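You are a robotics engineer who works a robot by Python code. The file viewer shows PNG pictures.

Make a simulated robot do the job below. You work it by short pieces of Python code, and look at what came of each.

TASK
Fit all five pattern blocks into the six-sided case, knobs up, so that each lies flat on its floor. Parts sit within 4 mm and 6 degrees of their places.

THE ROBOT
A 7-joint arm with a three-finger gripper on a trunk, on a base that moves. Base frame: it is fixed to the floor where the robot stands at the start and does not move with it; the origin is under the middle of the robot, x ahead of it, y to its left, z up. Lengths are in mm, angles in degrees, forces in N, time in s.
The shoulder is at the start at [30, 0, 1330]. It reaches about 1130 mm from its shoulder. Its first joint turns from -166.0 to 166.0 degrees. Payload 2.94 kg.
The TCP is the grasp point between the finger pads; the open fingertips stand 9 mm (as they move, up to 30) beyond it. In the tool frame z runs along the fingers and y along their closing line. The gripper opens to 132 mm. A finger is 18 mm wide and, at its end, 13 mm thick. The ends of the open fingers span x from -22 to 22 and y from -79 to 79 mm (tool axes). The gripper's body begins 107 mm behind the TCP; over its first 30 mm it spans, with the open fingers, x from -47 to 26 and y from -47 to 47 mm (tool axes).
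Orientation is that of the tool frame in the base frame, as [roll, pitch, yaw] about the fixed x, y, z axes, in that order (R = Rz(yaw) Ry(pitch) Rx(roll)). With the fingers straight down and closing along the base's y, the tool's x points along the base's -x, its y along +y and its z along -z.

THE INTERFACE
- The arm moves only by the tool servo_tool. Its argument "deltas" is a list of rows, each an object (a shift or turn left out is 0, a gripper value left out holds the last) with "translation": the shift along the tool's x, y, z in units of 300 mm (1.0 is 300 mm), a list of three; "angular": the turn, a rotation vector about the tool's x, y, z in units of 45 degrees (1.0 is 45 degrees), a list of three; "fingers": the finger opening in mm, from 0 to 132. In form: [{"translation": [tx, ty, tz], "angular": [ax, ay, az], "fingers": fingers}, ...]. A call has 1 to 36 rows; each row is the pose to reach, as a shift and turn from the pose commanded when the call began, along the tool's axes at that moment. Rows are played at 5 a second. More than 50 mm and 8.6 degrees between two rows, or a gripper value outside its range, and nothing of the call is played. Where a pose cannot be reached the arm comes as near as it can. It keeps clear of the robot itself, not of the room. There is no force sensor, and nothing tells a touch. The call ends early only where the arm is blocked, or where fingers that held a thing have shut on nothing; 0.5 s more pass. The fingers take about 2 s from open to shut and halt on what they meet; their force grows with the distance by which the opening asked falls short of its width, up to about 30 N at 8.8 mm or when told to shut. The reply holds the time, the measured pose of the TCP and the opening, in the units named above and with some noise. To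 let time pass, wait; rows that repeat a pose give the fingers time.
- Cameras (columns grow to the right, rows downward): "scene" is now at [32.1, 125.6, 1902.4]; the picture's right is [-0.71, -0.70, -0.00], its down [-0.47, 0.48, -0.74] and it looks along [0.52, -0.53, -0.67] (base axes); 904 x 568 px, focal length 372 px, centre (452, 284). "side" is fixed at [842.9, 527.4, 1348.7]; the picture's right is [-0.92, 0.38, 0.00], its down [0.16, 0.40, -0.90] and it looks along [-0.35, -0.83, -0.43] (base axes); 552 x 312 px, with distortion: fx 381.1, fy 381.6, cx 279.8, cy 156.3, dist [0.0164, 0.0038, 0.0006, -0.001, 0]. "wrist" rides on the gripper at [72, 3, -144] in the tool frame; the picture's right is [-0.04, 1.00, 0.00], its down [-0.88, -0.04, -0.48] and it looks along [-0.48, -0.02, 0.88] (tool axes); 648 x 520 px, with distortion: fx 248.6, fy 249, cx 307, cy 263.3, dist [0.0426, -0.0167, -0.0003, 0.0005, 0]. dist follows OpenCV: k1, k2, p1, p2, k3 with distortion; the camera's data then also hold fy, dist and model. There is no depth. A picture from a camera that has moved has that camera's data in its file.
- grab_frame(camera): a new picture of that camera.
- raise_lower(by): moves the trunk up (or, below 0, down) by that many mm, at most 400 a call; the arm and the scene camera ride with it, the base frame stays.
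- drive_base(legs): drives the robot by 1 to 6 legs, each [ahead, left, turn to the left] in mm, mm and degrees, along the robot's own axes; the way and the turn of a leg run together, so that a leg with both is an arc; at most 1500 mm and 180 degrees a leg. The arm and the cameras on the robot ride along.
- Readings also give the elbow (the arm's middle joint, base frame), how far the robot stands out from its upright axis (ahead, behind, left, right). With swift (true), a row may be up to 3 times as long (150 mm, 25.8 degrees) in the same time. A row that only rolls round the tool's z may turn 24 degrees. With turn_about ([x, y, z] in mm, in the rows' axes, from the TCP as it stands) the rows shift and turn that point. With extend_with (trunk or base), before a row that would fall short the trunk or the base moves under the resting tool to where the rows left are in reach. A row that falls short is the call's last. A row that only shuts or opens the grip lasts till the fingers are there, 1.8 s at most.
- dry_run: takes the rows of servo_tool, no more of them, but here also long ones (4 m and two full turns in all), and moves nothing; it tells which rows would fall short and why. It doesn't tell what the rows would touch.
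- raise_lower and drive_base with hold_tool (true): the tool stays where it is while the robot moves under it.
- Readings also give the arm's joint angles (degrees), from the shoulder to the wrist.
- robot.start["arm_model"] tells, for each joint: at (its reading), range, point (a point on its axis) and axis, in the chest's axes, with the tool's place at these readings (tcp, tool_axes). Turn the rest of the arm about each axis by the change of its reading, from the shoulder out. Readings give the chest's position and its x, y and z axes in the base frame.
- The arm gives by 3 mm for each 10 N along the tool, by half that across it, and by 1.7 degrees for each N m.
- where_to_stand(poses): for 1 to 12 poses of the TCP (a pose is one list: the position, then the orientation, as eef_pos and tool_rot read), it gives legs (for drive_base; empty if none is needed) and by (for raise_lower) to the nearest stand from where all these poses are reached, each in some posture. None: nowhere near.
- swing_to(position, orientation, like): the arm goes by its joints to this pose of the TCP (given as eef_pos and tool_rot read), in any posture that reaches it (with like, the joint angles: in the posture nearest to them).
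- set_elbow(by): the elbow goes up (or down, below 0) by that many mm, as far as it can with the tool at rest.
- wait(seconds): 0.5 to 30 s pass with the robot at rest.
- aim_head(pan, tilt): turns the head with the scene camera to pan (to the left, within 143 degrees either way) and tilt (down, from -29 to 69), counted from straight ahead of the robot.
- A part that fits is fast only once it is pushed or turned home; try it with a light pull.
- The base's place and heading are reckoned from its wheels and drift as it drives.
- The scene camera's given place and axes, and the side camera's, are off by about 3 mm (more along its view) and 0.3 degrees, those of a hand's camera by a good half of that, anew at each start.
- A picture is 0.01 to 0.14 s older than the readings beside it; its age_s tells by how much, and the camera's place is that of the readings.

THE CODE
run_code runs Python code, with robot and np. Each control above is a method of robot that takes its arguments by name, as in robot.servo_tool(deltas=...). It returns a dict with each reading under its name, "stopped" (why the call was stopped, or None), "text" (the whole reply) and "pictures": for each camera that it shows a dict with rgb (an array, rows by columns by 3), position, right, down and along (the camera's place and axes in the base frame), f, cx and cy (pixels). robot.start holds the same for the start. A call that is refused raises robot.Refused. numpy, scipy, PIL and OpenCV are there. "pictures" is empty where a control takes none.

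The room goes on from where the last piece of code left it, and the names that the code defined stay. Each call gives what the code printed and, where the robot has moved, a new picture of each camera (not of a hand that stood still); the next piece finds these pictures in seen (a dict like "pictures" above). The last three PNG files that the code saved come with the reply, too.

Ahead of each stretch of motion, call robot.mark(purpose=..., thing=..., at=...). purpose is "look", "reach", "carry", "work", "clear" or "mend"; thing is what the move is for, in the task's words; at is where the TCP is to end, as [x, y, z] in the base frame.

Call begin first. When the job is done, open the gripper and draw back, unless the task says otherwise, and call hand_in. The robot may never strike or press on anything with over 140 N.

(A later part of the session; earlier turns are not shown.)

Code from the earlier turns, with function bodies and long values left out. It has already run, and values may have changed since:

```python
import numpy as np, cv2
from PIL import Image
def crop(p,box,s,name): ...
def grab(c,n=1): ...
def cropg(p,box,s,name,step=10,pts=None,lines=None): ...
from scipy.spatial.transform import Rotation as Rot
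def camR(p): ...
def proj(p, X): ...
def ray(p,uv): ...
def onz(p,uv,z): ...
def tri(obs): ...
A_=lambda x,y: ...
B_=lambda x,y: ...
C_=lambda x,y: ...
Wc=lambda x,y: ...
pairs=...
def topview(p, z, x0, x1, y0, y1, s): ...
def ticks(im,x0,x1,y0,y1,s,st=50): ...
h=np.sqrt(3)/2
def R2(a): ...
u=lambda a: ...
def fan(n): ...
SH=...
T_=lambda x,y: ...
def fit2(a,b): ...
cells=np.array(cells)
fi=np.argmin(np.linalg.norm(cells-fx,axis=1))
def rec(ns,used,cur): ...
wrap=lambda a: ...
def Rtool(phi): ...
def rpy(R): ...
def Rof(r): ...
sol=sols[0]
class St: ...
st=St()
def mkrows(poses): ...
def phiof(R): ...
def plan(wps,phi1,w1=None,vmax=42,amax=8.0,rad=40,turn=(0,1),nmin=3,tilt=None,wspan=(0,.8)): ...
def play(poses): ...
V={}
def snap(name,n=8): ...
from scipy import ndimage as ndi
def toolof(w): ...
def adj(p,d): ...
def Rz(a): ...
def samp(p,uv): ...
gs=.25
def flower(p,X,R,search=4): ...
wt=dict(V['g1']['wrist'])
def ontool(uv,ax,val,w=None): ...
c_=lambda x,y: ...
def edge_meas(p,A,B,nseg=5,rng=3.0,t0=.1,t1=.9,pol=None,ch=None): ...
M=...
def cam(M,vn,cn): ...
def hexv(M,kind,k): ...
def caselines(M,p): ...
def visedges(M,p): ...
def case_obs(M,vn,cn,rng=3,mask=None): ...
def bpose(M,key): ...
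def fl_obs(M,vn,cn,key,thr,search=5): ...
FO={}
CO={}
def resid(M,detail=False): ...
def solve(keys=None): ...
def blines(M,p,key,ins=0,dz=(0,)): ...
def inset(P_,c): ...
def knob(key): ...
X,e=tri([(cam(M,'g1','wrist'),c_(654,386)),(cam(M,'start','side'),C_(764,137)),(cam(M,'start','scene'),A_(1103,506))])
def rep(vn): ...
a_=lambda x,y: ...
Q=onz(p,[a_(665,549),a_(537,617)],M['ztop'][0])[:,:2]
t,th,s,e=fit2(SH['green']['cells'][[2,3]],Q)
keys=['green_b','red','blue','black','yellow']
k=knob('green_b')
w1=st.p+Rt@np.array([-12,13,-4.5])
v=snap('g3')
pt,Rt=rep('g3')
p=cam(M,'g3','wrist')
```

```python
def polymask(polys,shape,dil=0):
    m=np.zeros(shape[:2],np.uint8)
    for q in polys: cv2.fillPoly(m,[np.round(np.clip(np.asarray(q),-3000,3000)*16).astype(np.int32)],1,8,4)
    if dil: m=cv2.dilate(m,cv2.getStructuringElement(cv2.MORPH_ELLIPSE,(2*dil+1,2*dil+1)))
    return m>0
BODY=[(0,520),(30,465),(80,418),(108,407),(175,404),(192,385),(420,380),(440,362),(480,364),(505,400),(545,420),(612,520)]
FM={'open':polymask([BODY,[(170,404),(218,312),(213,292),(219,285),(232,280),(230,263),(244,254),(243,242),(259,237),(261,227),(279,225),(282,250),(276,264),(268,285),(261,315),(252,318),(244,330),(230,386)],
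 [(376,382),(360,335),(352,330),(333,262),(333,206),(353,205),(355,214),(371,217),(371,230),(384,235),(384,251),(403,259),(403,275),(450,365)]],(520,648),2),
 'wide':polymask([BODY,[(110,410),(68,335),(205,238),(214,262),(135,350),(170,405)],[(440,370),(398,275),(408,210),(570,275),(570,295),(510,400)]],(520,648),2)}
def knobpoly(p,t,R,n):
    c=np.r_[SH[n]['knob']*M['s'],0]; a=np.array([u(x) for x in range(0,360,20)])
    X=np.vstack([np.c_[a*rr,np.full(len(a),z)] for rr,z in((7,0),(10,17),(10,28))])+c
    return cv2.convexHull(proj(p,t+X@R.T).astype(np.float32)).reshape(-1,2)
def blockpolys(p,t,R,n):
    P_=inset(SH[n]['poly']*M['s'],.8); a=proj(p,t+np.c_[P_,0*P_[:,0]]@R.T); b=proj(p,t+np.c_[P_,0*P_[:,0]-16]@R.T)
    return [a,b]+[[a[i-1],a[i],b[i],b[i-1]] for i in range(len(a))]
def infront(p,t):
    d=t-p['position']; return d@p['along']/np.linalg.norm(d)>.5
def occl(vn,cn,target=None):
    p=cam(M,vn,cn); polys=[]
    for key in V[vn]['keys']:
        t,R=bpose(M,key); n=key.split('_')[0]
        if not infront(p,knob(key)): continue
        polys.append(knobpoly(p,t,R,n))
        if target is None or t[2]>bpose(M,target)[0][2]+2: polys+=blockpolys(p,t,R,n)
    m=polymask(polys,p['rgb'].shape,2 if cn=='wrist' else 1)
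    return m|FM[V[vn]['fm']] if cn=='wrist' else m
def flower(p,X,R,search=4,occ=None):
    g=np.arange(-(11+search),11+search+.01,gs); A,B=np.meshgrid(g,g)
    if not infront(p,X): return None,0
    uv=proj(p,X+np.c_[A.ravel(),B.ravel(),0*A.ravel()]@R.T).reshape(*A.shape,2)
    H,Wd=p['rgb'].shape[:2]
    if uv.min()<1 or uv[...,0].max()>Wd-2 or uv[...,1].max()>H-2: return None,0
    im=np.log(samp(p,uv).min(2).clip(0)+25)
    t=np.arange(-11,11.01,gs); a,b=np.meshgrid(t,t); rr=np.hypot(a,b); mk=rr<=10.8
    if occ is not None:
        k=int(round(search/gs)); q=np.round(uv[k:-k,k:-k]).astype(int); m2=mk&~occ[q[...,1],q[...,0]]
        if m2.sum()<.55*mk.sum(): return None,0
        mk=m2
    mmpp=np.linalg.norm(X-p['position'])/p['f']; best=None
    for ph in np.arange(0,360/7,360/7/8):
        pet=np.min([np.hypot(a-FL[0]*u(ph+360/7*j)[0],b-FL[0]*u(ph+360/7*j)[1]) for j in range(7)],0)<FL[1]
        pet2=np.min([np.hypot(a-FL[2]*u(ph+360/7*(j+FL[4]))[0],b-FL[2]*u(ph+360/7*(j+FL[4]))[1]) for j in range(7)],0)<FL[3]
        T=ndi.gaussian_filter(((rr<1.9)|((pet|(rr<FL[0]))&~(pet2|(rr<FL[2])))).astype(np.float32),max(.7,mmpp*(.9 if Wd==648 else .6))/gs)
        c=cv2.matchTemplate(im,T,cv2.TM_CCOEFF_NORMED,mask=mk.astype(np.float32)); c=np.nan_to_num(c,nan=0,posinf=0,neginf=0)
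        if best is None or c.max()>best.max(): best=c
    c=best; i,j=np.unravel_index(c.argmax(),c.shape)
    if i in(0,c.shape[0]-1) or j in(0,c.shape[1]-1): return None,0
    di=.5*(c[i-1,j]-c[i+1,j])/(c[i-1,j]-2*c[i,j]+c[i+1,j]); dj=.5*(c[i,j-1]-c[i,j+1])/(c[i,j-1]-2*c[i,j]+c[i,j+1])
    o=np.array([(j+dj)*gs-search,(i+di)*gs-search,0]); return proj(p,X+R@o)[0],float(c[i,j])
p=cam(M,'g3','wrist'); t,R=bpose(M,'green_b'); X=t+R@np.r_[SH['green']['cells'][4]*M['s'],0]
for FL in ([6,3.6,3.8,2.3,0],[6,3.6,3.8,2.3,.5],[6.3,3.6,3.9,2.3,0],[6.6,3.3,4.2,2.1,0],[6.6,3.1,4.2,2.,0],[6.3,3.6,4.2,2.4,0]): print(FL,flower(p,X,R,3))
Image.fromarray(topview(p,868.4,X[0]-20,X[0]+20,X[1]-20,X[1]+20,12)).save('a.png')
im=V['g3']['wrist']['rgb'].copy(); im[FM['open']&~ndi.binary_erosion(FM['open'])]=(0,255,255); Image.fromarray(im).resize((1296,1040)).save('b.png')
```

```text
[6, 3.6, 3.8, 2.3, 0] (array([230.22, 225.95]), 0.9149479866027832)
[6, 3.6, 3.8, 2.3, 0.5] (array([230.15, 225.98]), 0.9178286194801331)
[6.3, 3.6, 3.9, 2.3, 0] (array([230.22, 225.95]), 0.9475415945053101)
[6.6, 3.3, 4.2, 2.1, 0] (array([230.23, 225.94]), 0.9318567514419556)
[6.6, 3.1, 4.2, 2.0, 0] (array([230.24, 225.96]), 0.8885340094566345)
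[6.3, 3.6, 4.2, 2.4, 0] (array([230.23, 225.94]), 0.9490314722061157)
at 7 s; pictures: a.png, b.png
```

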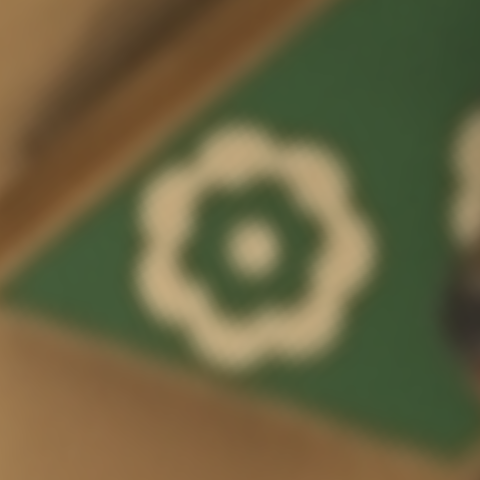

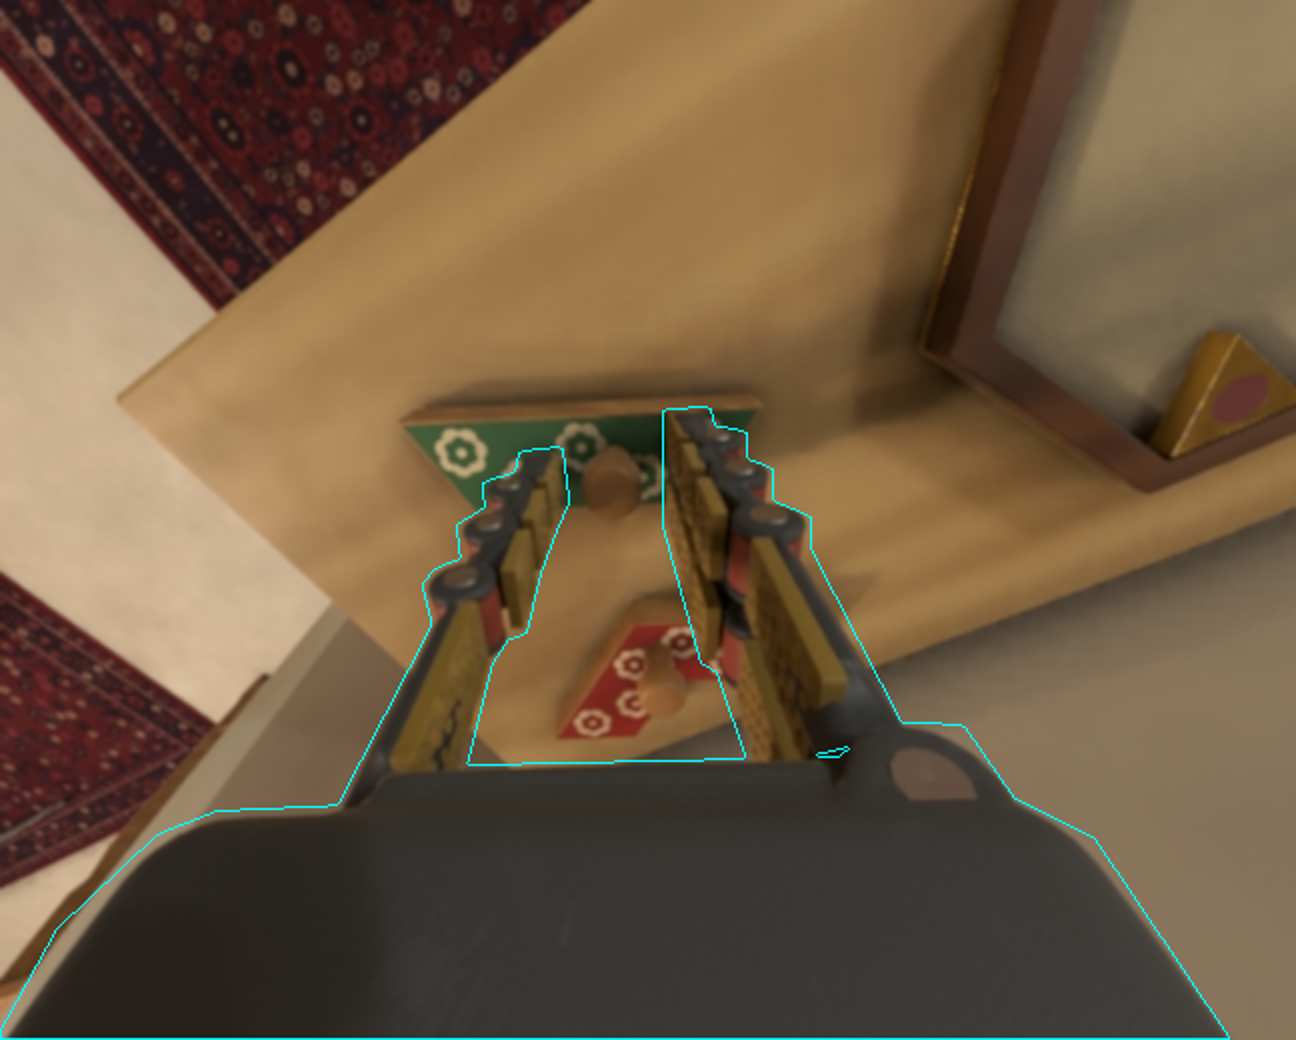

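```python
FL=[6.3,3.7,4.1,2.35,0]
PCH={'green':(-.7,1,0),'red':(.7,-1,0),'blue':(-.4,0,1),'black':(-1,0,1),'yellow':(0,.55,-1)}
def clear(mask,uv,nn,rr=2):
    d=np.array([-nn[1],nn[0]])
    return not any(mask[int(round(q[1])),int(round(q[0]))] for q in [uv+a*nn+b*d for a in(-rr,0,rr) for b in(-3,0,3)] if 0<=q[1]<mask.shape[0]-1 and 0<=q[0]<mask.shape[1]-1)
def case_obs(M,vn,cn,rng=3):
    p=cam(M,vn,cn); out=[]; mask=occl(vn,cn)
    for kd,k,pol in visedges(M,p):
        ch=(-1.3,2,0) if (kd[0]=='i' and pol==-1 and cn=='wrist') else None
        A,B=hexv(M,kd,k),hexv(M,kd,k+1)
        for t,uv,nn,m in edge_meas(p,A,B,6 if cn=='wrist' else 3,rng,pol=pol,ch=ch):
            if kd[0]=='i' and ((k==5 and t<.58) or (k==4 and t>.85)): continue
            if not clear(mask,uv,nn): continue
            if cn=='wrist' and (kd,pol) in(('ib',-1),('it',1),('ot',-1),('ob',1)):
                X=A+t*(B-A); q=proj(p,[X,X+[0,0,10 if kd[0]=='i' else 17]])
                if abs((q[1]-q[0])@nn)<4 and kd[1]=='t': continue
            out.append((kd,k,t,uv,nn,m))
    return out
def fl_obs(M,vn,cn,key,thr,search=4):
    p=cam(M,vn,cn); n=key.split('_')[0]; t,R=bpose(M,key); out=[]; occ=occl(vn,cn,key)
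    for i,c in enumerate(SH[n]['cells']):
        uv,q=flower(p,t+R@np.r_[c*M['s'],0],R,search,occ)
        if q>thr: out.append((i,uv,q))
    return out
def pe_obs(M,vn,cn,key,rng=2):
    p=cam(M,vn,cn); n=key.split('_')[0]; t,R=bpose(M,key); out=[]; occ=occl(vn,cn,key); P_=SH[n]['poly']
    if not infront(p,knob(key)): return out
    for a,b in zip(P_,np.roll(P_,-1,0)):
        L=int(round(np.linalg.norm(b-a))); d=(b-a)/L; ni=np.array([-d[1],d[0]])
        for j in range(L):
            A,B=[t+R@np.r_[(a+d*jj)*M['s']+ni*M['pi'][0],0] for jj in(j,j+1)]
            for t0,t1 in((.16 if j==0 else .05,.33),(.67,.84 if j==L-1 else .95)):
                for tt,uv,nn,m in edge_meas(p,A,B,1,rng,t0,t1,pol=-1,ch=PCH[n]):
                    if clear(occ,uv,nn,1): out.append((a+d*(j+tt),ni,uv,nn,m))
    return out
PO={}; M['pi']=np.array([2.1]); M['tip']=np.array([29.])
resid0=resid
TIP=[(c_(435,538),(9,-19.8)),(c_(450,718),(-9,-19.8)),(c_(872,378),(22,19.8)),(c_(872,570),(4,19.8)),(c_(872,650),(-4,19.8))]
def resid(M,detail=False):
    r=resid0(M,True)
    for (vn,cn,key),o in PO.items():
        if not o: continue
        t,R=bpose(M,key); c=np.array([x[0] for x in o])*M['s']+np.array([x[1] for x in o])*M['pi'][0]
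        r['p',vn,cn,key]=((proj(cam(M,vn,cn),t+np.c_[c,0*c[:,0]]@R.T)-[x[2] for x in o])*[x[3] for x in o]).sum(1)/(.5 if key.startswith('yellow') else .25)
    r['tip']=np.r_[(proj(adj(wt,M['he']),[np.r_[x[1],M['tip']] for x in TIP])-[x[0] for x in TIP]).ravel()/.8,(M['tip']-29)/1.0]
    return r if detail else np.concatenate(list(r.values()))
for vn in V:
    V[vn]['fm']='wide' if vn=='start' else 'open'; V[vn]['keys']=['green' if vn in('start','g1') else 'green_b','red','blue','black','yellow']
def measure(vn,rng=2.5,search=4,thr=.8):
    for key in V[vn]['keys']:
        FO[vn,'wrist',key]=fl_obs(M,vn,'wrist',key,thr,search); PO[vn,'wrist',key]=pe_obs(M,vn,'wrist',key,rng) if vn!='start' else []
    CO[vn,'wrist']=case_obs(M,vn,'wrist',rng)
def vtool(vn):
    w=adj(V[vn]['wrist'],M['v_'+vn]); return toolof(w)
def show(sel=None):
    print({k:(len(x),round(float(np.sqrt((x**2).mean())),2)) for k,x in resid(M,True).items() if sel is None or sel in k})
VS=(.8,.06)
for it in range(2):
    for vn in V: measure(vn,3 if it==0 else 2)
    sd=solve()
for k in M: print(k,M[k],sd[k])
show()
for vn in V:
    p,R=vtool(vn); print(vn,'vision tool-cmd',p-V[vn]['p'],Rot.from_matrix(R@V[vn]['R'].T).as_rotvec(degrees=True),'read-cmd',V[vn]['r']['eef_pos']-V[vn]['p'],'cam-cmd',toolof(V[vn]['wrist'])[0]-V[vn]['p'])
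pt,Rt=vtool('g3'); print('knob in tool',Rt.T@(knob('green_b')-pt))
p=cam(M,'g3','wrist'); cropg(p,(180,0,648,380),3,'a.png',50,pts=[x[3] for x in CO['g3','wrist']]+[x[2] for k in V['g3']['keys'] for x in PO['g3','wrist',k]]+[x[1] for k in V['g3']['keys'] for x in FO['g3','wrist',k]],lines=caselines(M,p))
```

```text
he [ 0.26 -1.01  0.25 -0.31 -0.1  -0.02] [0.36 0.51 1.06 0.07 0.08 0.11]
side [ 0.19  1.26  2.08 -0.06 -0.11 -0.03] [2.27 1.98 2.97 0.1  0.13 0.15]
scene [-0.14  0.24 -0.94 -0.09  0.01 -0.1 ] [2.63 2.59 2.9  0.12 0.12 0.11]
s [45.89] [0.13]
ztop [869.09] [1.3]
case [ 618.6  -328.61    8.52] [0.95 0.78 0.14]
cz [868.99  10.31  16.31] [1.35 0.19 0.15]
ca [80.52 92.53] [0.2  0.23]
blue [ 748.59 -153.66  -75.01] [1.25 1.2  0.48]
black [729.93  -8.79 -85.37] [1.34 1.36 0.37]
yellow [ 625.72 -125.19  -55.82] [1.17 1.17 1.22]
green [ 496.75 -443.35 -136.93] [0.69 0.61 0.15]
red [ 566.33 -585.32  -79.55] [0.78 0.78 0.17]
v_start [ 0.12  0.79 -0.43 -0.03  0.04  0.08] [0.66 0.74 0.73 0.06 0.05 0.05]
v_g1 [ 0.04 -0.53 -0.37  0.06 -0.01 -0.02] [0.48 0.54 0.49 0.06 0.05 0.04]
v_g2 [ 0.06  0.65  0.98 -0.03 -0.01 -0.07] [0.48 0.52 0.53 0.05 0.05 0.05]
green_b [ 541.6  -476.56 -139.66] [0.74 0.67 0.18]
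v_g3 [-0.5  -0.51  0.04 -0.01 -0.04  0.01] [0.51 0.53 0.54 0.05 0.06 0.04]
pi [1.91] [0.06]
tip [28.43] [0.99]
{('f', 'start', 'wrist', 'green'): (8, 0.63), ('f', 'start', 'wrist', 'red'): (4, 0.85), ('f', 'g1', 'wrist', 'green'): (8, 0.38), ('f', 'g1', 'wrist', 'red'): (4, 0.34), ('f', 'start', 'side', 'blue'): (6, 0.23), ('f', 'start', 'side', 'black'): (6, 0.2), ('f', 'start', 'side', 'yellow'): (2, 0.28), ('f', 'start', 'scene', 'blue'): (6, 0.23), ('f', 'start', 'scene', 'black'): (6, 0.49), ('f', 'start', 'scene', 'yellow'): (4, 0.39), ('f', 'start', 'scene', 'green'): (6, 0.31), ('f', 'g2', 'wrist', 'green_b'): (4, 0.26), ('f', 'g3', 'wrist', 'green_b'): (4, 1.57), ('f', 'g2', 'wrist', 'red'): (4, 0.32), ('f', 'g3', 'wrist', 'red'): (6, 0.45), ('c', 'g1', 'wrist'): (88, 1.34), ('c', 'start', 'side'): (42, 0.71), ('c', 'start', 'scene'): (46, 0.48), ('c', 'start', 'wrist'): (63, 0.65), ('c', 'g2', 'wrist'): (43, 1.16), ('c', 'g3', 'wrist'): (26, 2.1), 'he': (6, 0.76), 'side': (6, 0.3), 'scene': (6, 0.2), 'v_start': (6, 0.8), 'v_g1': (6, 0.52), 'v_g2': (6, 0.8), 'v_g3': (6, 0.46), ('p', 'g1', 'wrist', 'green'): (11, 0.44), ('p', 'g1', 'wrist', 'red'): (8, 0.53), ('p', 'g2', 'wrist', 'green_b'): (3, 1.02), ('p', 'g2', 'wrist', 'red'): (4, 0.57), ('p', 'g3', 'wrist', 'green_b'): (7, 0.76), ('p', 'g3', 'wrist', 'red'): (9, 0.35), 'tip': (11, 0.33)}
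start vision tool-cmd [ 1.2  -0.86  0.06] [ 0.03 -0.06 -0.03] read-cmd [0. 0. 0.] cam-cmd [ 0.61 -1.07 -0.74]
g1 vision tool-cmd [-0.29  0.69  3.09] [ 0.07 -0.12  0.29] read-cmd [-1.5 -0.5  2.7] cam-cmd [0.18 0.06 3.09]
g2 vision tool-cmd [ 0.52 -2.45 -0.17] [ 0.01 -0.24  0.26] read-cmd [ 0.18 -2.25 -0.6 ] cam-cmd [-0.19 -1.58  0.34]
g3 vision tool-cmd [ 1.86 -0.17  0.  ] [ 0.1  -0.31  0.3 ] read-cmd [ 1.16 -0.34  0.5 ] cam-cmd [ 2.57 -0.11  0.26]
knob in tool [ 1.32 -0.75 37.41]
at 7 s; pictures: a.png
```

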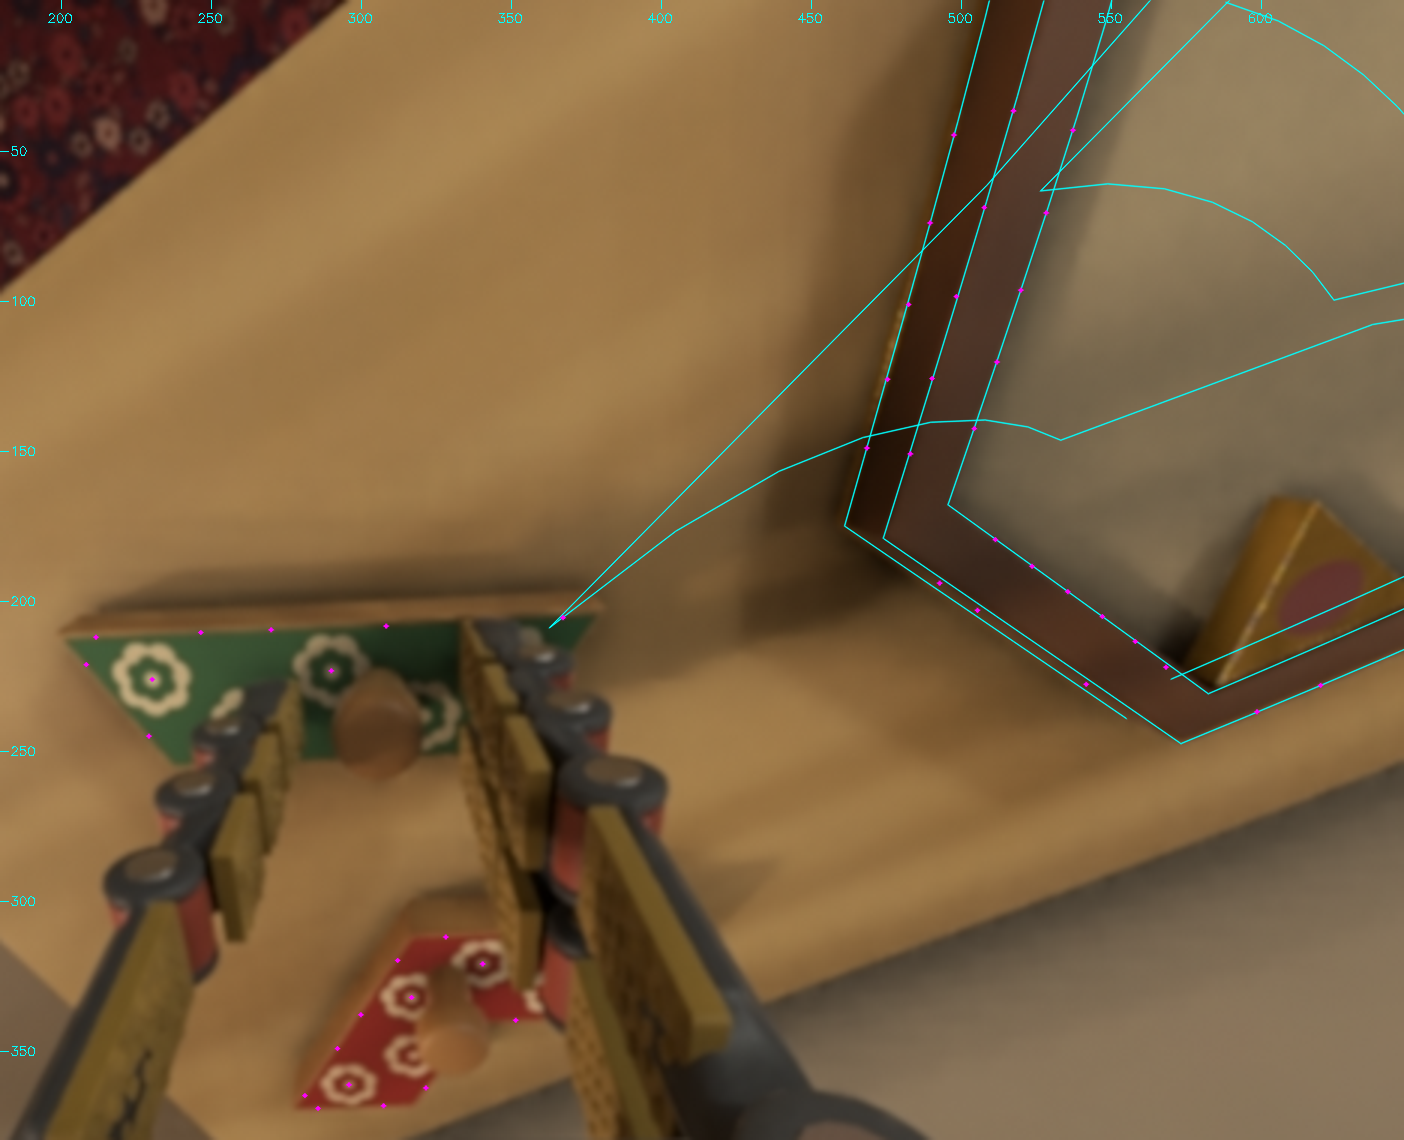

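```python
def proj(p,X):
    X=np.atleast_2d(np.asarray(X,float)); c=(X-p['position'])@camR(p).T
    z=np.maximum(c[:,2],1); x=c[:,0]/z; y=c[:,1]/z
    if 'dist' in p:
        k1,k2,p1,p2,k3=p['dist']; r2=np.minimum(x*x+y*y,3.3); g=1+k1*r2+k2*r2**2+k3*r2**3
        x,y=x*g+2*p1*x*y+p2*(r2+2*x*x), y*g+p1*(r2+2*y*y)+2*p2*x*y
    return np.stack([p['f']*x+p['cx']-.5,p.get('fy',p['f'])*y+p['cy']-.5],1)
robot.mark(purpose='reach',thing='green pattern block',at=st.p.tolist())
r=play([(st.p,st.R,0)])
v=snap('g4'); rep('g4'); M['v_g4']=np.zeros(6)
p=cam(M,'g4','wrist'); cropg(p,(170,170,450,400),5,'a.png',20,lines=blines(M,p,'green_b',1.9))
cropg(v['side'],(220,100,285,165),12,'b.png')
```

```text
rows 1 stopped None t 8.1 cmd [ 510.24 -529.26  906.5 ] meas [511.0, -529.7, 907.0] rot err [ 0.13 -0.35  0.1 ] width 20.2 j [47.9, 54.1, 25.7, 59.6, 0.2, 40.4, 2.0] chest [6.8, -3.5, 1334.2]
g4 tool [ 511.56 -530.15  907.36] phi 129.96 err [ 1.32 -0.89  0.86] [ 0.21 -0.16 -0.04] tilt [ 0.21  0.03 -0.  ]
at 8 s; pictures: scene, wrist, side, a.png, b.png
```

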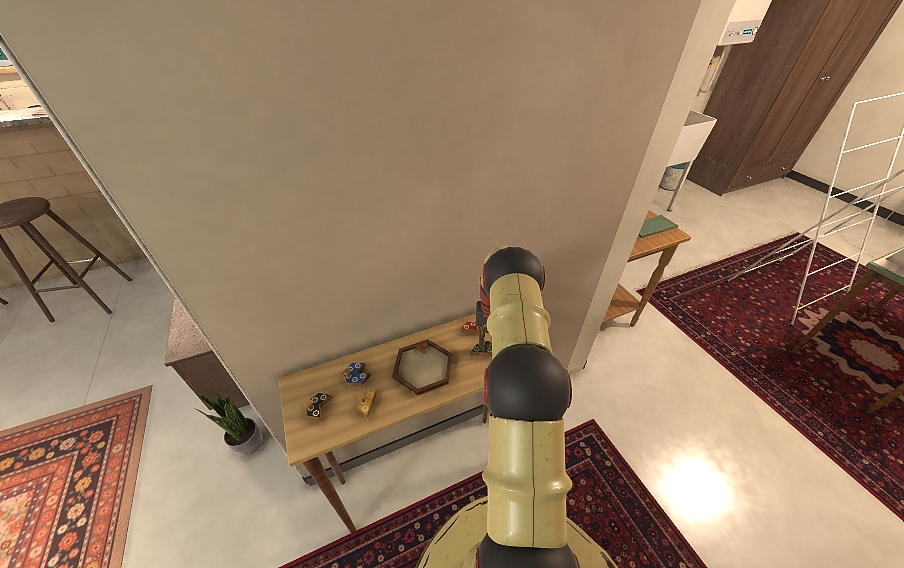

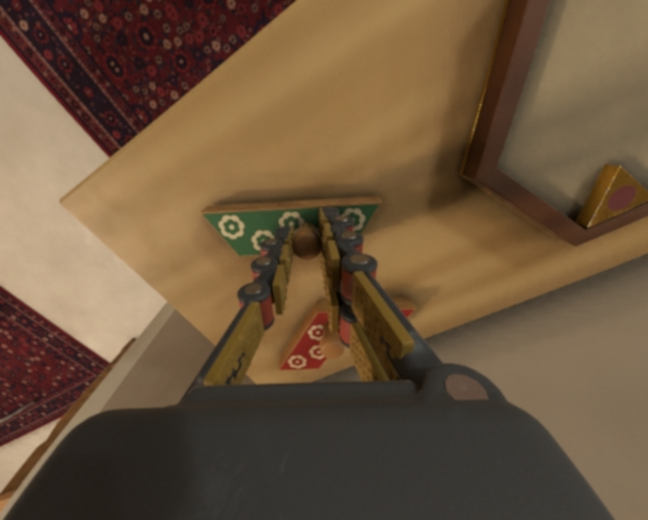

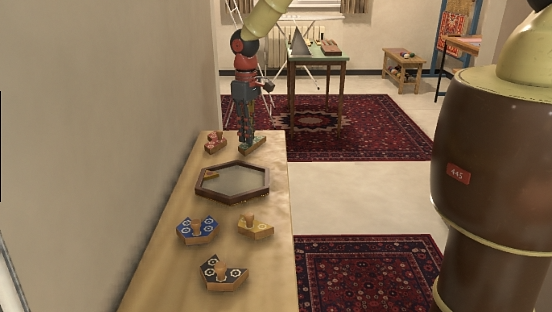

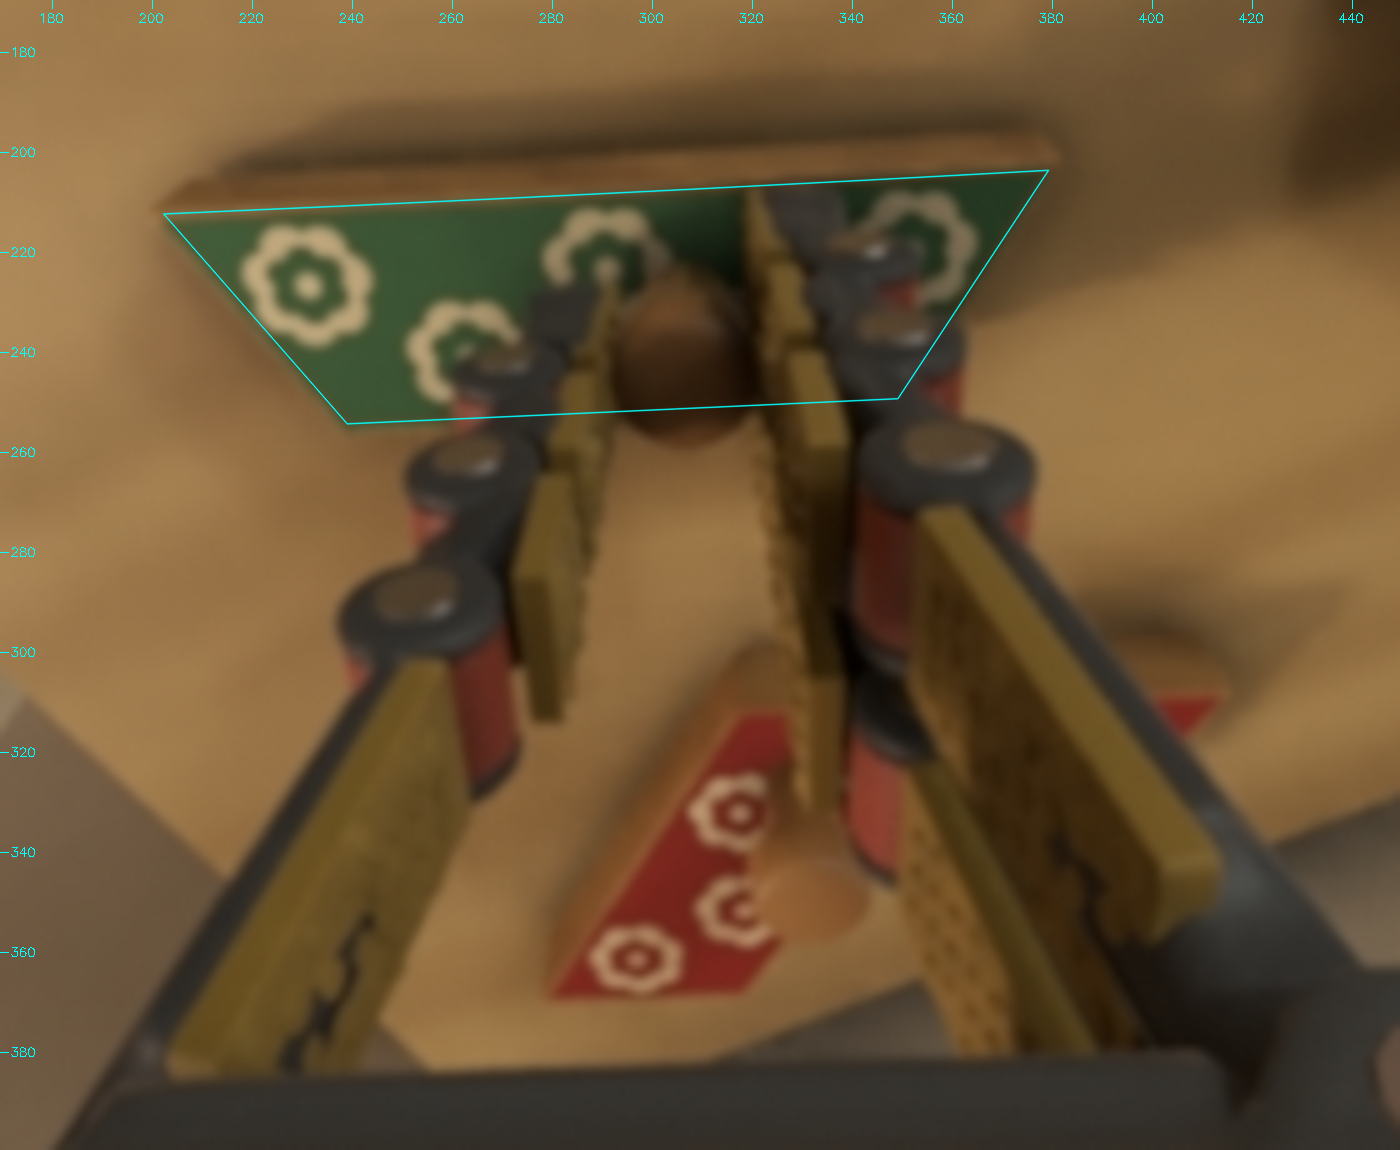

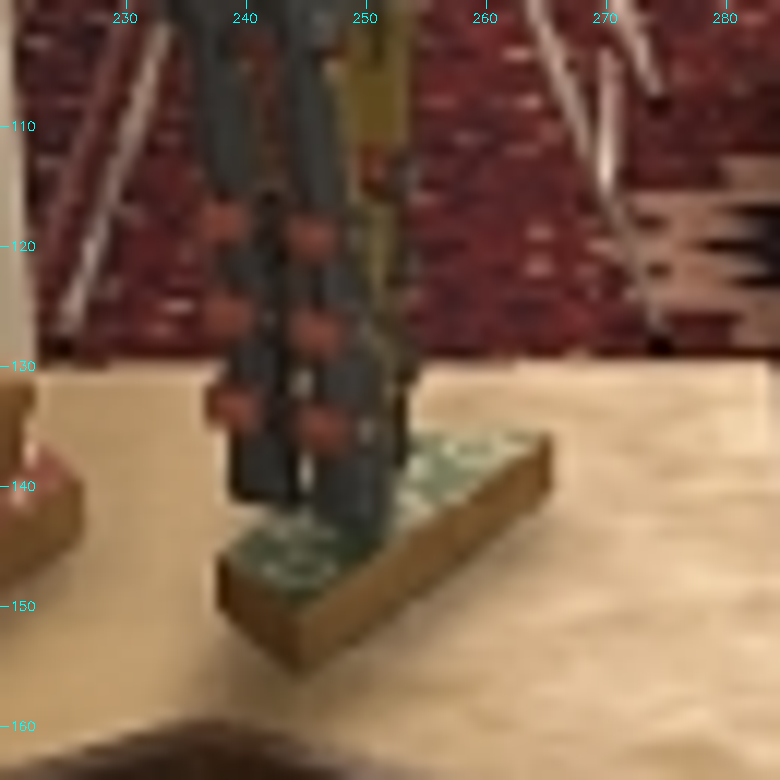

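```python
d_=lambda x,y:(170+x/5-.5,170+y/5-.5)
FM['shut']=polymask([BODY,[d_(*q) for q in[(40,1160),(358,705),(336,620),(365,575),(418,560),(403,475),(452,432),(452,365),(528,340),(530,290),(615,280),(620,400),(592,570),(565,722),(522,725),(515,780),(470,810),(360,1080)]],
 [d_(*q) for q in[(965,1060),(900,890),(848,850),(845,812),(795,810),(750,450),(743,188),(838,183),(845,228),(918,245),(920,300),(966,330),(962,415),(1038,450),(1036,540),(1365,968),(1365,1060)]]],(520,648),2)
M['zin']=M['ztop']+M['cz'][2]-M['cz'][1]
_bp=bpose
def bpose(M,key):
    a=M[key]
    if len(a)==3: return np.r_[a[:2],M['ztop']+(M['cz'][2]-M['cz'][1] if '_in' in key else 0)],Rz(a[2])
    return a[:3],Rot.from_rotvec([a[4],a[5],0],degrees=True).as_matrix()@Rz(a[3])
del M['zin']
def reg(vn,fm,keys,new=(),rng=3,full=False):
    V[vn]['fm']=fm; V[vn]['keys']=list(keys); M.setdefault('v_'+vn,np.zeros(6))
    for it in range(2):
        measure(vn,rng if it==0 else 2,4 if it==0 else 2.5); sd=solve(['v_'+vn]+list(new))
    if full: sd=solve()
    show(vn); return sd
M['green_c']=M['green_b'].copy()
reg('g4','shut',['green_c','red','blue','black','yellow'],['green_c'])
def inhand(vn,key):
    pt,Rt=vtool(vn); t,R=bpose(M,key); return Rt.T@(t-pt),Rt.T@R
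def target(n,bias=(0,0)):
    k,t=sol[n]; return np.r_[M['case'][:2]+R2(M['case'][2])@(t*M['s']+bias),M['ztop']+M['cz'][2]-M['cz'][1]],Rz(M['case'][2]+60*k)
def tooltarget(n,H,bias=(0,0)):
    t,R=target(n,bias); Rt=R@H[1].T; return t-Rt@H[0],Rt
HH={'green':inhand('g4','green_c')}
print(M['green_c'],M['green_b'],vtool('g4')[0]-st.p)
pt,Rt=tooltarget('green',HH['green']); print(pt,phiof(Rt))
robot.mark(purpose='carry',thing='green pattern block',at=pt.tolist())
r=play(plan([(st.p[0],st.p[1],968),(pt[0],pt[1],968),pt+[-.6,.4,19]],phiof(Rt),None,turn=(.08,.92),rad=35,tilt=(-.1,.25,0)))
v=snap('g5'); rep('g5'); M['v_g5']=np.zeros(6)
def held(vn,n,key):
    pt,Rt=vtool(vn); t=pt+Rt@HH[n][0]; R=Rt@HH[n][1]; a=phiof(R); e=Rot.from_matrix(R@Rz(a).T).as_rotvec(degrees=True); M[key]=np.r_[t,a,e[:2]]
held('g5','green','green_h5')
p=cam(M,'g5','wrist'); cropg(p,(130,50,470,370),4,'a.png',20,lines=blines(M,p,'green_h5',1.9)+caselines(M,p))
p=cam(M,'g5','side');cropg(p,(185,135,285,215),12,'b.png',lines=blines(M,p,'green_h5',1))
```

```text
{('f', 'g4', 'wrist', 'green_c'): (2, 0.6), ('f', 'g4', 'wrist', 'red'): (4, 0.45), ('c', 'g4', 'wrist'): (24, 1.93), 'v_g4': (6, 0.78), ('p', 'g4', 'wrist', 'green_c'): (9, 0.47), ('p', 'g4', 'wrist', 'red'): (7, 0.32)}
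[ 541.32 -476.16 -139.27] [ 541.6  -476.56 -139.66] [ 1.47 -0.43  0.16]
[ 598.22 -270.    912.66] 277.84560782251896
rows 23 stopped None t 13.1 cmd [ 597.62 -269.6   931.66] meas [598.3, -270.1, 931.6] rot err [ 0.1  -0.25 -0.15] width 20.2 j [25.5, 39.5, 33.4, 75.2, 0.1, 31.6, -123.3] chest [8.0, -1.6, 1333.2]
g5 tool [ 597.92 -270.08  932.3 ] phi 277.77 err [ 0.3  -0.48  0.63] [ 0.01 -0.19 -0.07] tilt [-0.09  0.06 -0.  ]
at 13 s; pictures: scene, wrist, side, a.png, b.png
```

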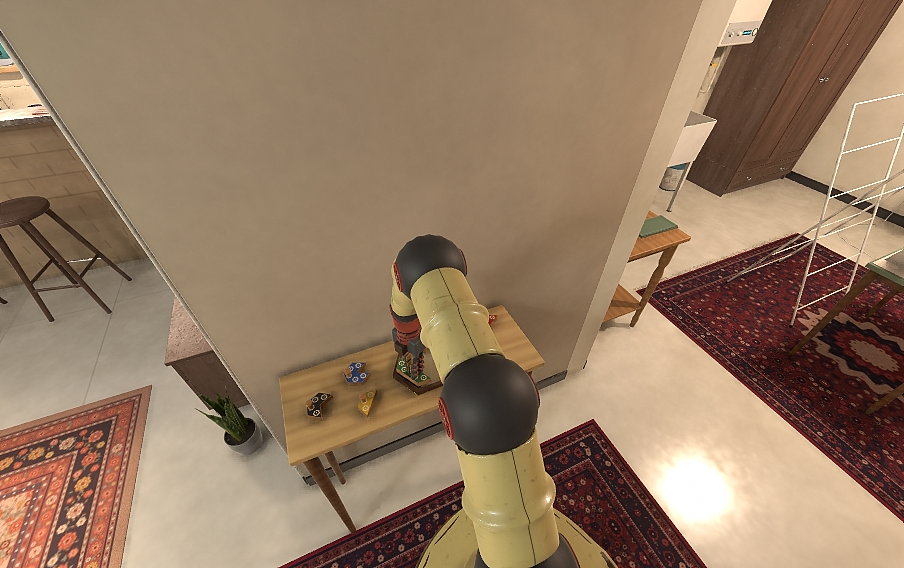

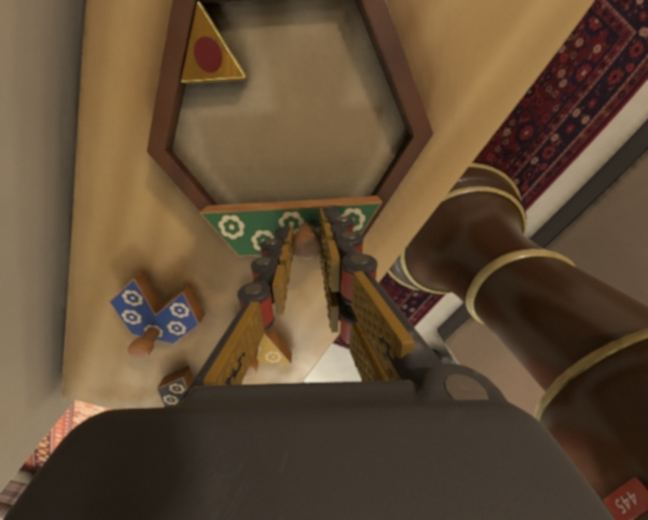

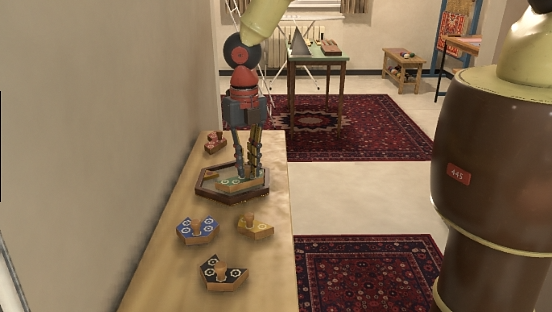

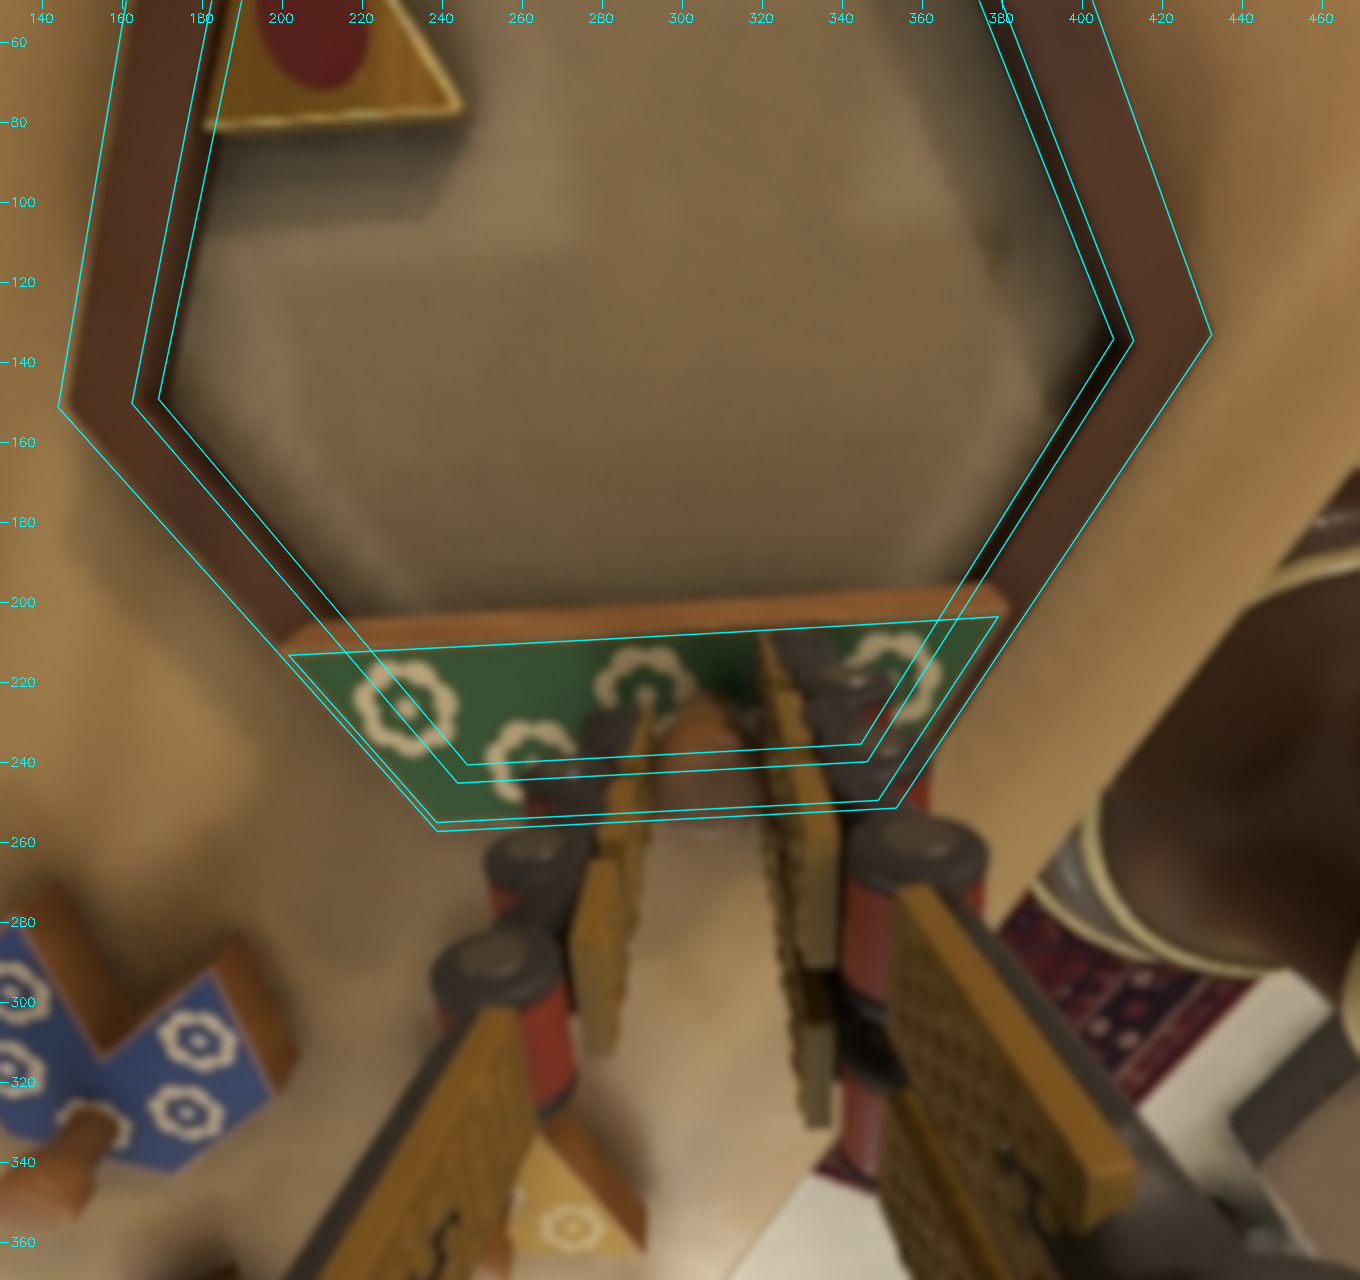

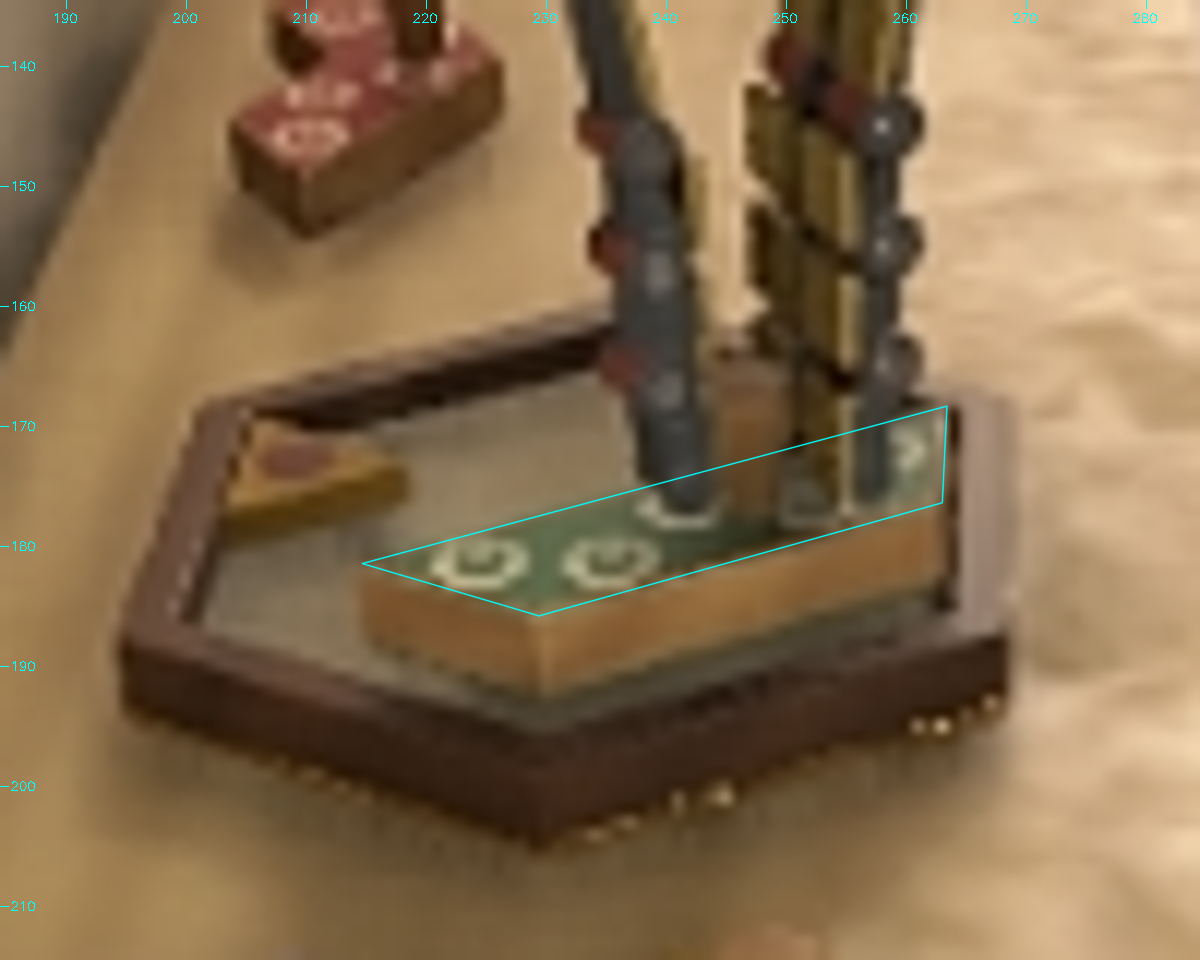

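```python
LINK=[('g4','green_c','g5','green_h5')]; DO={}
M['dot']=np.array([0,0,-1.,9.])   # offset from the cell centre, height over the rim, radius
def dotc(M): return np.r_[M['case'][:2]+R2(M['case'][2])@(cells[fi]*M['s']+M['dot'][:2]),M['cz'][0]+M['dot'][2]]
def dot_obs(vn,rng):
    p=cam(M,vn,'wrist'); out=[]; occ=occl(vn,'wrist'); c=dotc(M)
    if not infront(p,c): return out
    for a in range(0,360,30):
        X=c+np.r_[u(a)*M['dot'][3],0]; d=np.r_[u(a+90),0]
        for t,uv,nn,m in edge_meas(p,X-d,X+d,1,rng,0,1,pol=-1,ch=(.3,-1,.6)):
            if clear(occ,uv,nn,1): out.append((a,uv,nn))
    return out
resid1=resid
def resid(M,detail=False):
    r=resid1(M,True)
    def ih(vn,key):
        pt,Rt=toolof(adj(V[vn]['wrist'],M['v_'+vn])); t,R=bpose(M,key); t=t+R@np.r_[SH[key.split('_')[0]]['knob']*M['s'],0]; return Rt.T@(t-pt),Rt.T@R
    for a,ka,b,kb in LINK:
        A,B=ih(a,ka),ih(b,kb); r['l',b,kb]=np.r_[(A[0]-B[0])/.3,Rot.from_matrix(A[1]@B[1].T).as_rotvec(degrees=True)/.4]
    for vn,o in DO.items():
        if o: r['d',vn]=((proj(cam(M,vn,'wrist'),[dotc(M)+np.r_[u(x[0])*M['dot'][3],0] for x in o])-[x[1] for x in o])*[x[2] for x in o]).sum(1)/.3
    r['dot']=(M['dot']-[0,0,0,9])/[.7,.7,2,3]
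    return r if detail else np.concatenate(list(r.values()))
measure0=measure
def measure(vn,rng=2.5,search=4,thr=.8):
    measure0(vn,rng,search,thr); DO[vn]=dot_obs(vn,rng+.5) if vn!='start' else []
import time; t0=time.time()
reg('g5','shut',['green_h5','red','blue','black','yellow'],['green_h5','blue','yellow','black','dot'],rng=4)
for vn in('g1','g2','g3','g4'): DO[vn]=dot_obs(vn,3)
FO['g5','side','green_h5']=[x for x in fl_obs(M,'g5','side','green_h5',.7) if x[0]>2]
sd=solve(); measure('g5',2,2.5); sd=solve()
for k in M: print(k,M[k],sd[k])
show('g5'); print(time.time()-t0)
def offs(key,bias=(0,0)):
    n=key.split('_')[0]; t,R=target(n,bias); kk=t+R@np.r_[SH[n]['knob']*M['s'],0]; tb,Rb=bpose(M,key)
    return knob(key)-kk,Rot.from_matrix(Rb@R.T).as_rotvec(degrees=True)
print('offset from place',offs('green_h5'),'tool-cmd',vtool('g5')[0]-st.p)
def view(vn,box,s,name,ins=None):
    p=cam(M,vn,'wrist'); ks=V[vn]['keys']
    cropg(p,box,s,name,50,pts=[x[3] for x in CO[vn,'wrist']]+[x[2] for k in ks for x in PO[vn,'wrist',k]]+[x[1] for k in ks for x in FO[vn,'wrist',k]]+[x[1] for x in DO[vn]],lines=caselines(M,p)+sum([blines(M,p,k,M['pi'][0] if ins is None else ins) for k in ks if infront(p,knob(k))],[]))
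view('g5',(90,0,450,380),4,'a.png')
```

```text
{('f', 'g5', 'wrist', 'green_h5'): (2, 0.5), ('f', 'g5', 'wrist', 'blue'): (8, 0.87), ('f', 'g5', 'wrist', 'black'): (4, 0.19), ('f', 'g5', 'wrist', 'yellow'): (2, 0.7), ('c', 'g5', 'wrist'): (42, 1.13), 'v_g5': (6, 0.87), ('p', 'g5', 'wrist', 'green_h5'): (9, 0.97), ('p', 'g5', 'wrist', 'blue'): (13, 3.27), ('p', 'g5', 'wrist', 'black'): (4, 0.7), ('p', 'g5', 'wrist', 'yellow'): (3, 1.64), ('l', 'g5', 'green_h5'): (6, 0.57), ('d', 'g5'): (12, 0.19)}
he [ 0.5  -1.1   0.22 -0.33 -0.19 -0.06] [0.3  0.48 0.94 0.05 0.06 0.09]
side [ 1.21 -0.31  3.23 -0.15 -0.16 -0.03] [1.93 1.64 2.49 0.08 0.1  0.12]
scene [-0.27  0.59  0.88 -0.09  0.03 -0.12] [2.62 2.56 2.48 0.12 0.12 0.1 ]
s [45.98] [0.11]
ztop [868.97] [1.15]
case [ 618.3  -329.06    8.52] [0.58 0.52 0.11]
cz [868.83  10.76  16.3 ] [1.17 0.18 0.14]
ca [80.43 92.41] [0.17 0.19]
blue [ 748.02 -154.43  -74.91] [0.86 0.83 0.2 ]
black [729.17  -9.81 -85.36] [0.99 1.07 0.27]
yellow [ 625.15 -125.8   -55.7 ] [0.87 0.82 1.04]
green [ 496.68 -443.6  -136.94] [0.47 0.43 0.13]
red [ 566.21 -585.83  -79.54] [0.59 0.57 0.14]
v_start [ 0.21  0.65 -0.43 -0.02  0.05  0.11] [0.65 0.68 0.7  0.05 0.05 0.05]
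v_g1 [ 0.02 -0.54 -0.44  0.02 -0.02 -0.01] [0.42 0.47 0.42 0.05 0.04 0.04]
v_g2 [-0.34  0.75  1.05 -0.05  0.02 -0.04] [0.41 0.46 0.43 0.05 0.05 0.04]
green_b [ 541.58 -476.88 -139.67] [0.53 0.48 0.17]
v_g3 [-0.67 -0.4   0.04 -0.04 -0.07  0.02] [0.43 0.45 0.43 0.05 0.05 0.04]
pi [1.83] [0.04]
tip [28.5] [0.93]
v_g4 [ 0.29 -0.49  0.53 -0.02 -0.03 -0.09] [0.42 0.47 0.43 0.05 0.04 0.04]
green_c [ 541.29 -476.44 -139.27] [0.52 0.48 0.15]
v_g5 [-0.4   0.29 -0.51  0.11  0.01  0.02] [0.65 0.61 0.51 0.07 0.05 0.05]
green_h5 [ 544.6  -299.83  895.34    8.53   -0.03    0.2 ] [0.56 0.57 1.28 0.18 0.37 0.3 ]
dot [-0.12  0.09  1.08  8.81] [0.16 0.11 0.16 0.04]
{('f', 'g5', 'wrist', 'green_h5'): (2, 0.46), ('f', 'g5', 'wrist', 'blue'): (8, 0.6), ('f', 'g5', 'wrist', 'black'): (4, 0.19), ('f', 'g5', 'wrist', 'yellow'): (2, 0.45), ('f', 'g5', 'side', 'green_h5'): (2, 0.4), ('c', 'g5', 'wrist'): (42, 0.93), 'v_g5': (6, 0.84), ('p', 'g5', 'wrist', 'green_h5'): (9, 0.79), ('p', 'g5', 'wrist', 'blue'): (13, 2.76), ('p', 'g5', 'wrist', 'black'): (4, 0.52), ('p', 'g5', 'wrist', 'yellow'): (3, 1.82), ('l', 'g5', 'green_h5'): (6, 0.25), ('d', 'g5'): (12, 0.39)}
14.411168813705444
offset from place (array([ 0.4 ,  0.07, 20.64]), array([-0.03,  0.2 ,  0.01])) tool-cmd [ 0.67 -0.7   1.09]
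at 13 s; pictures: a.png
```

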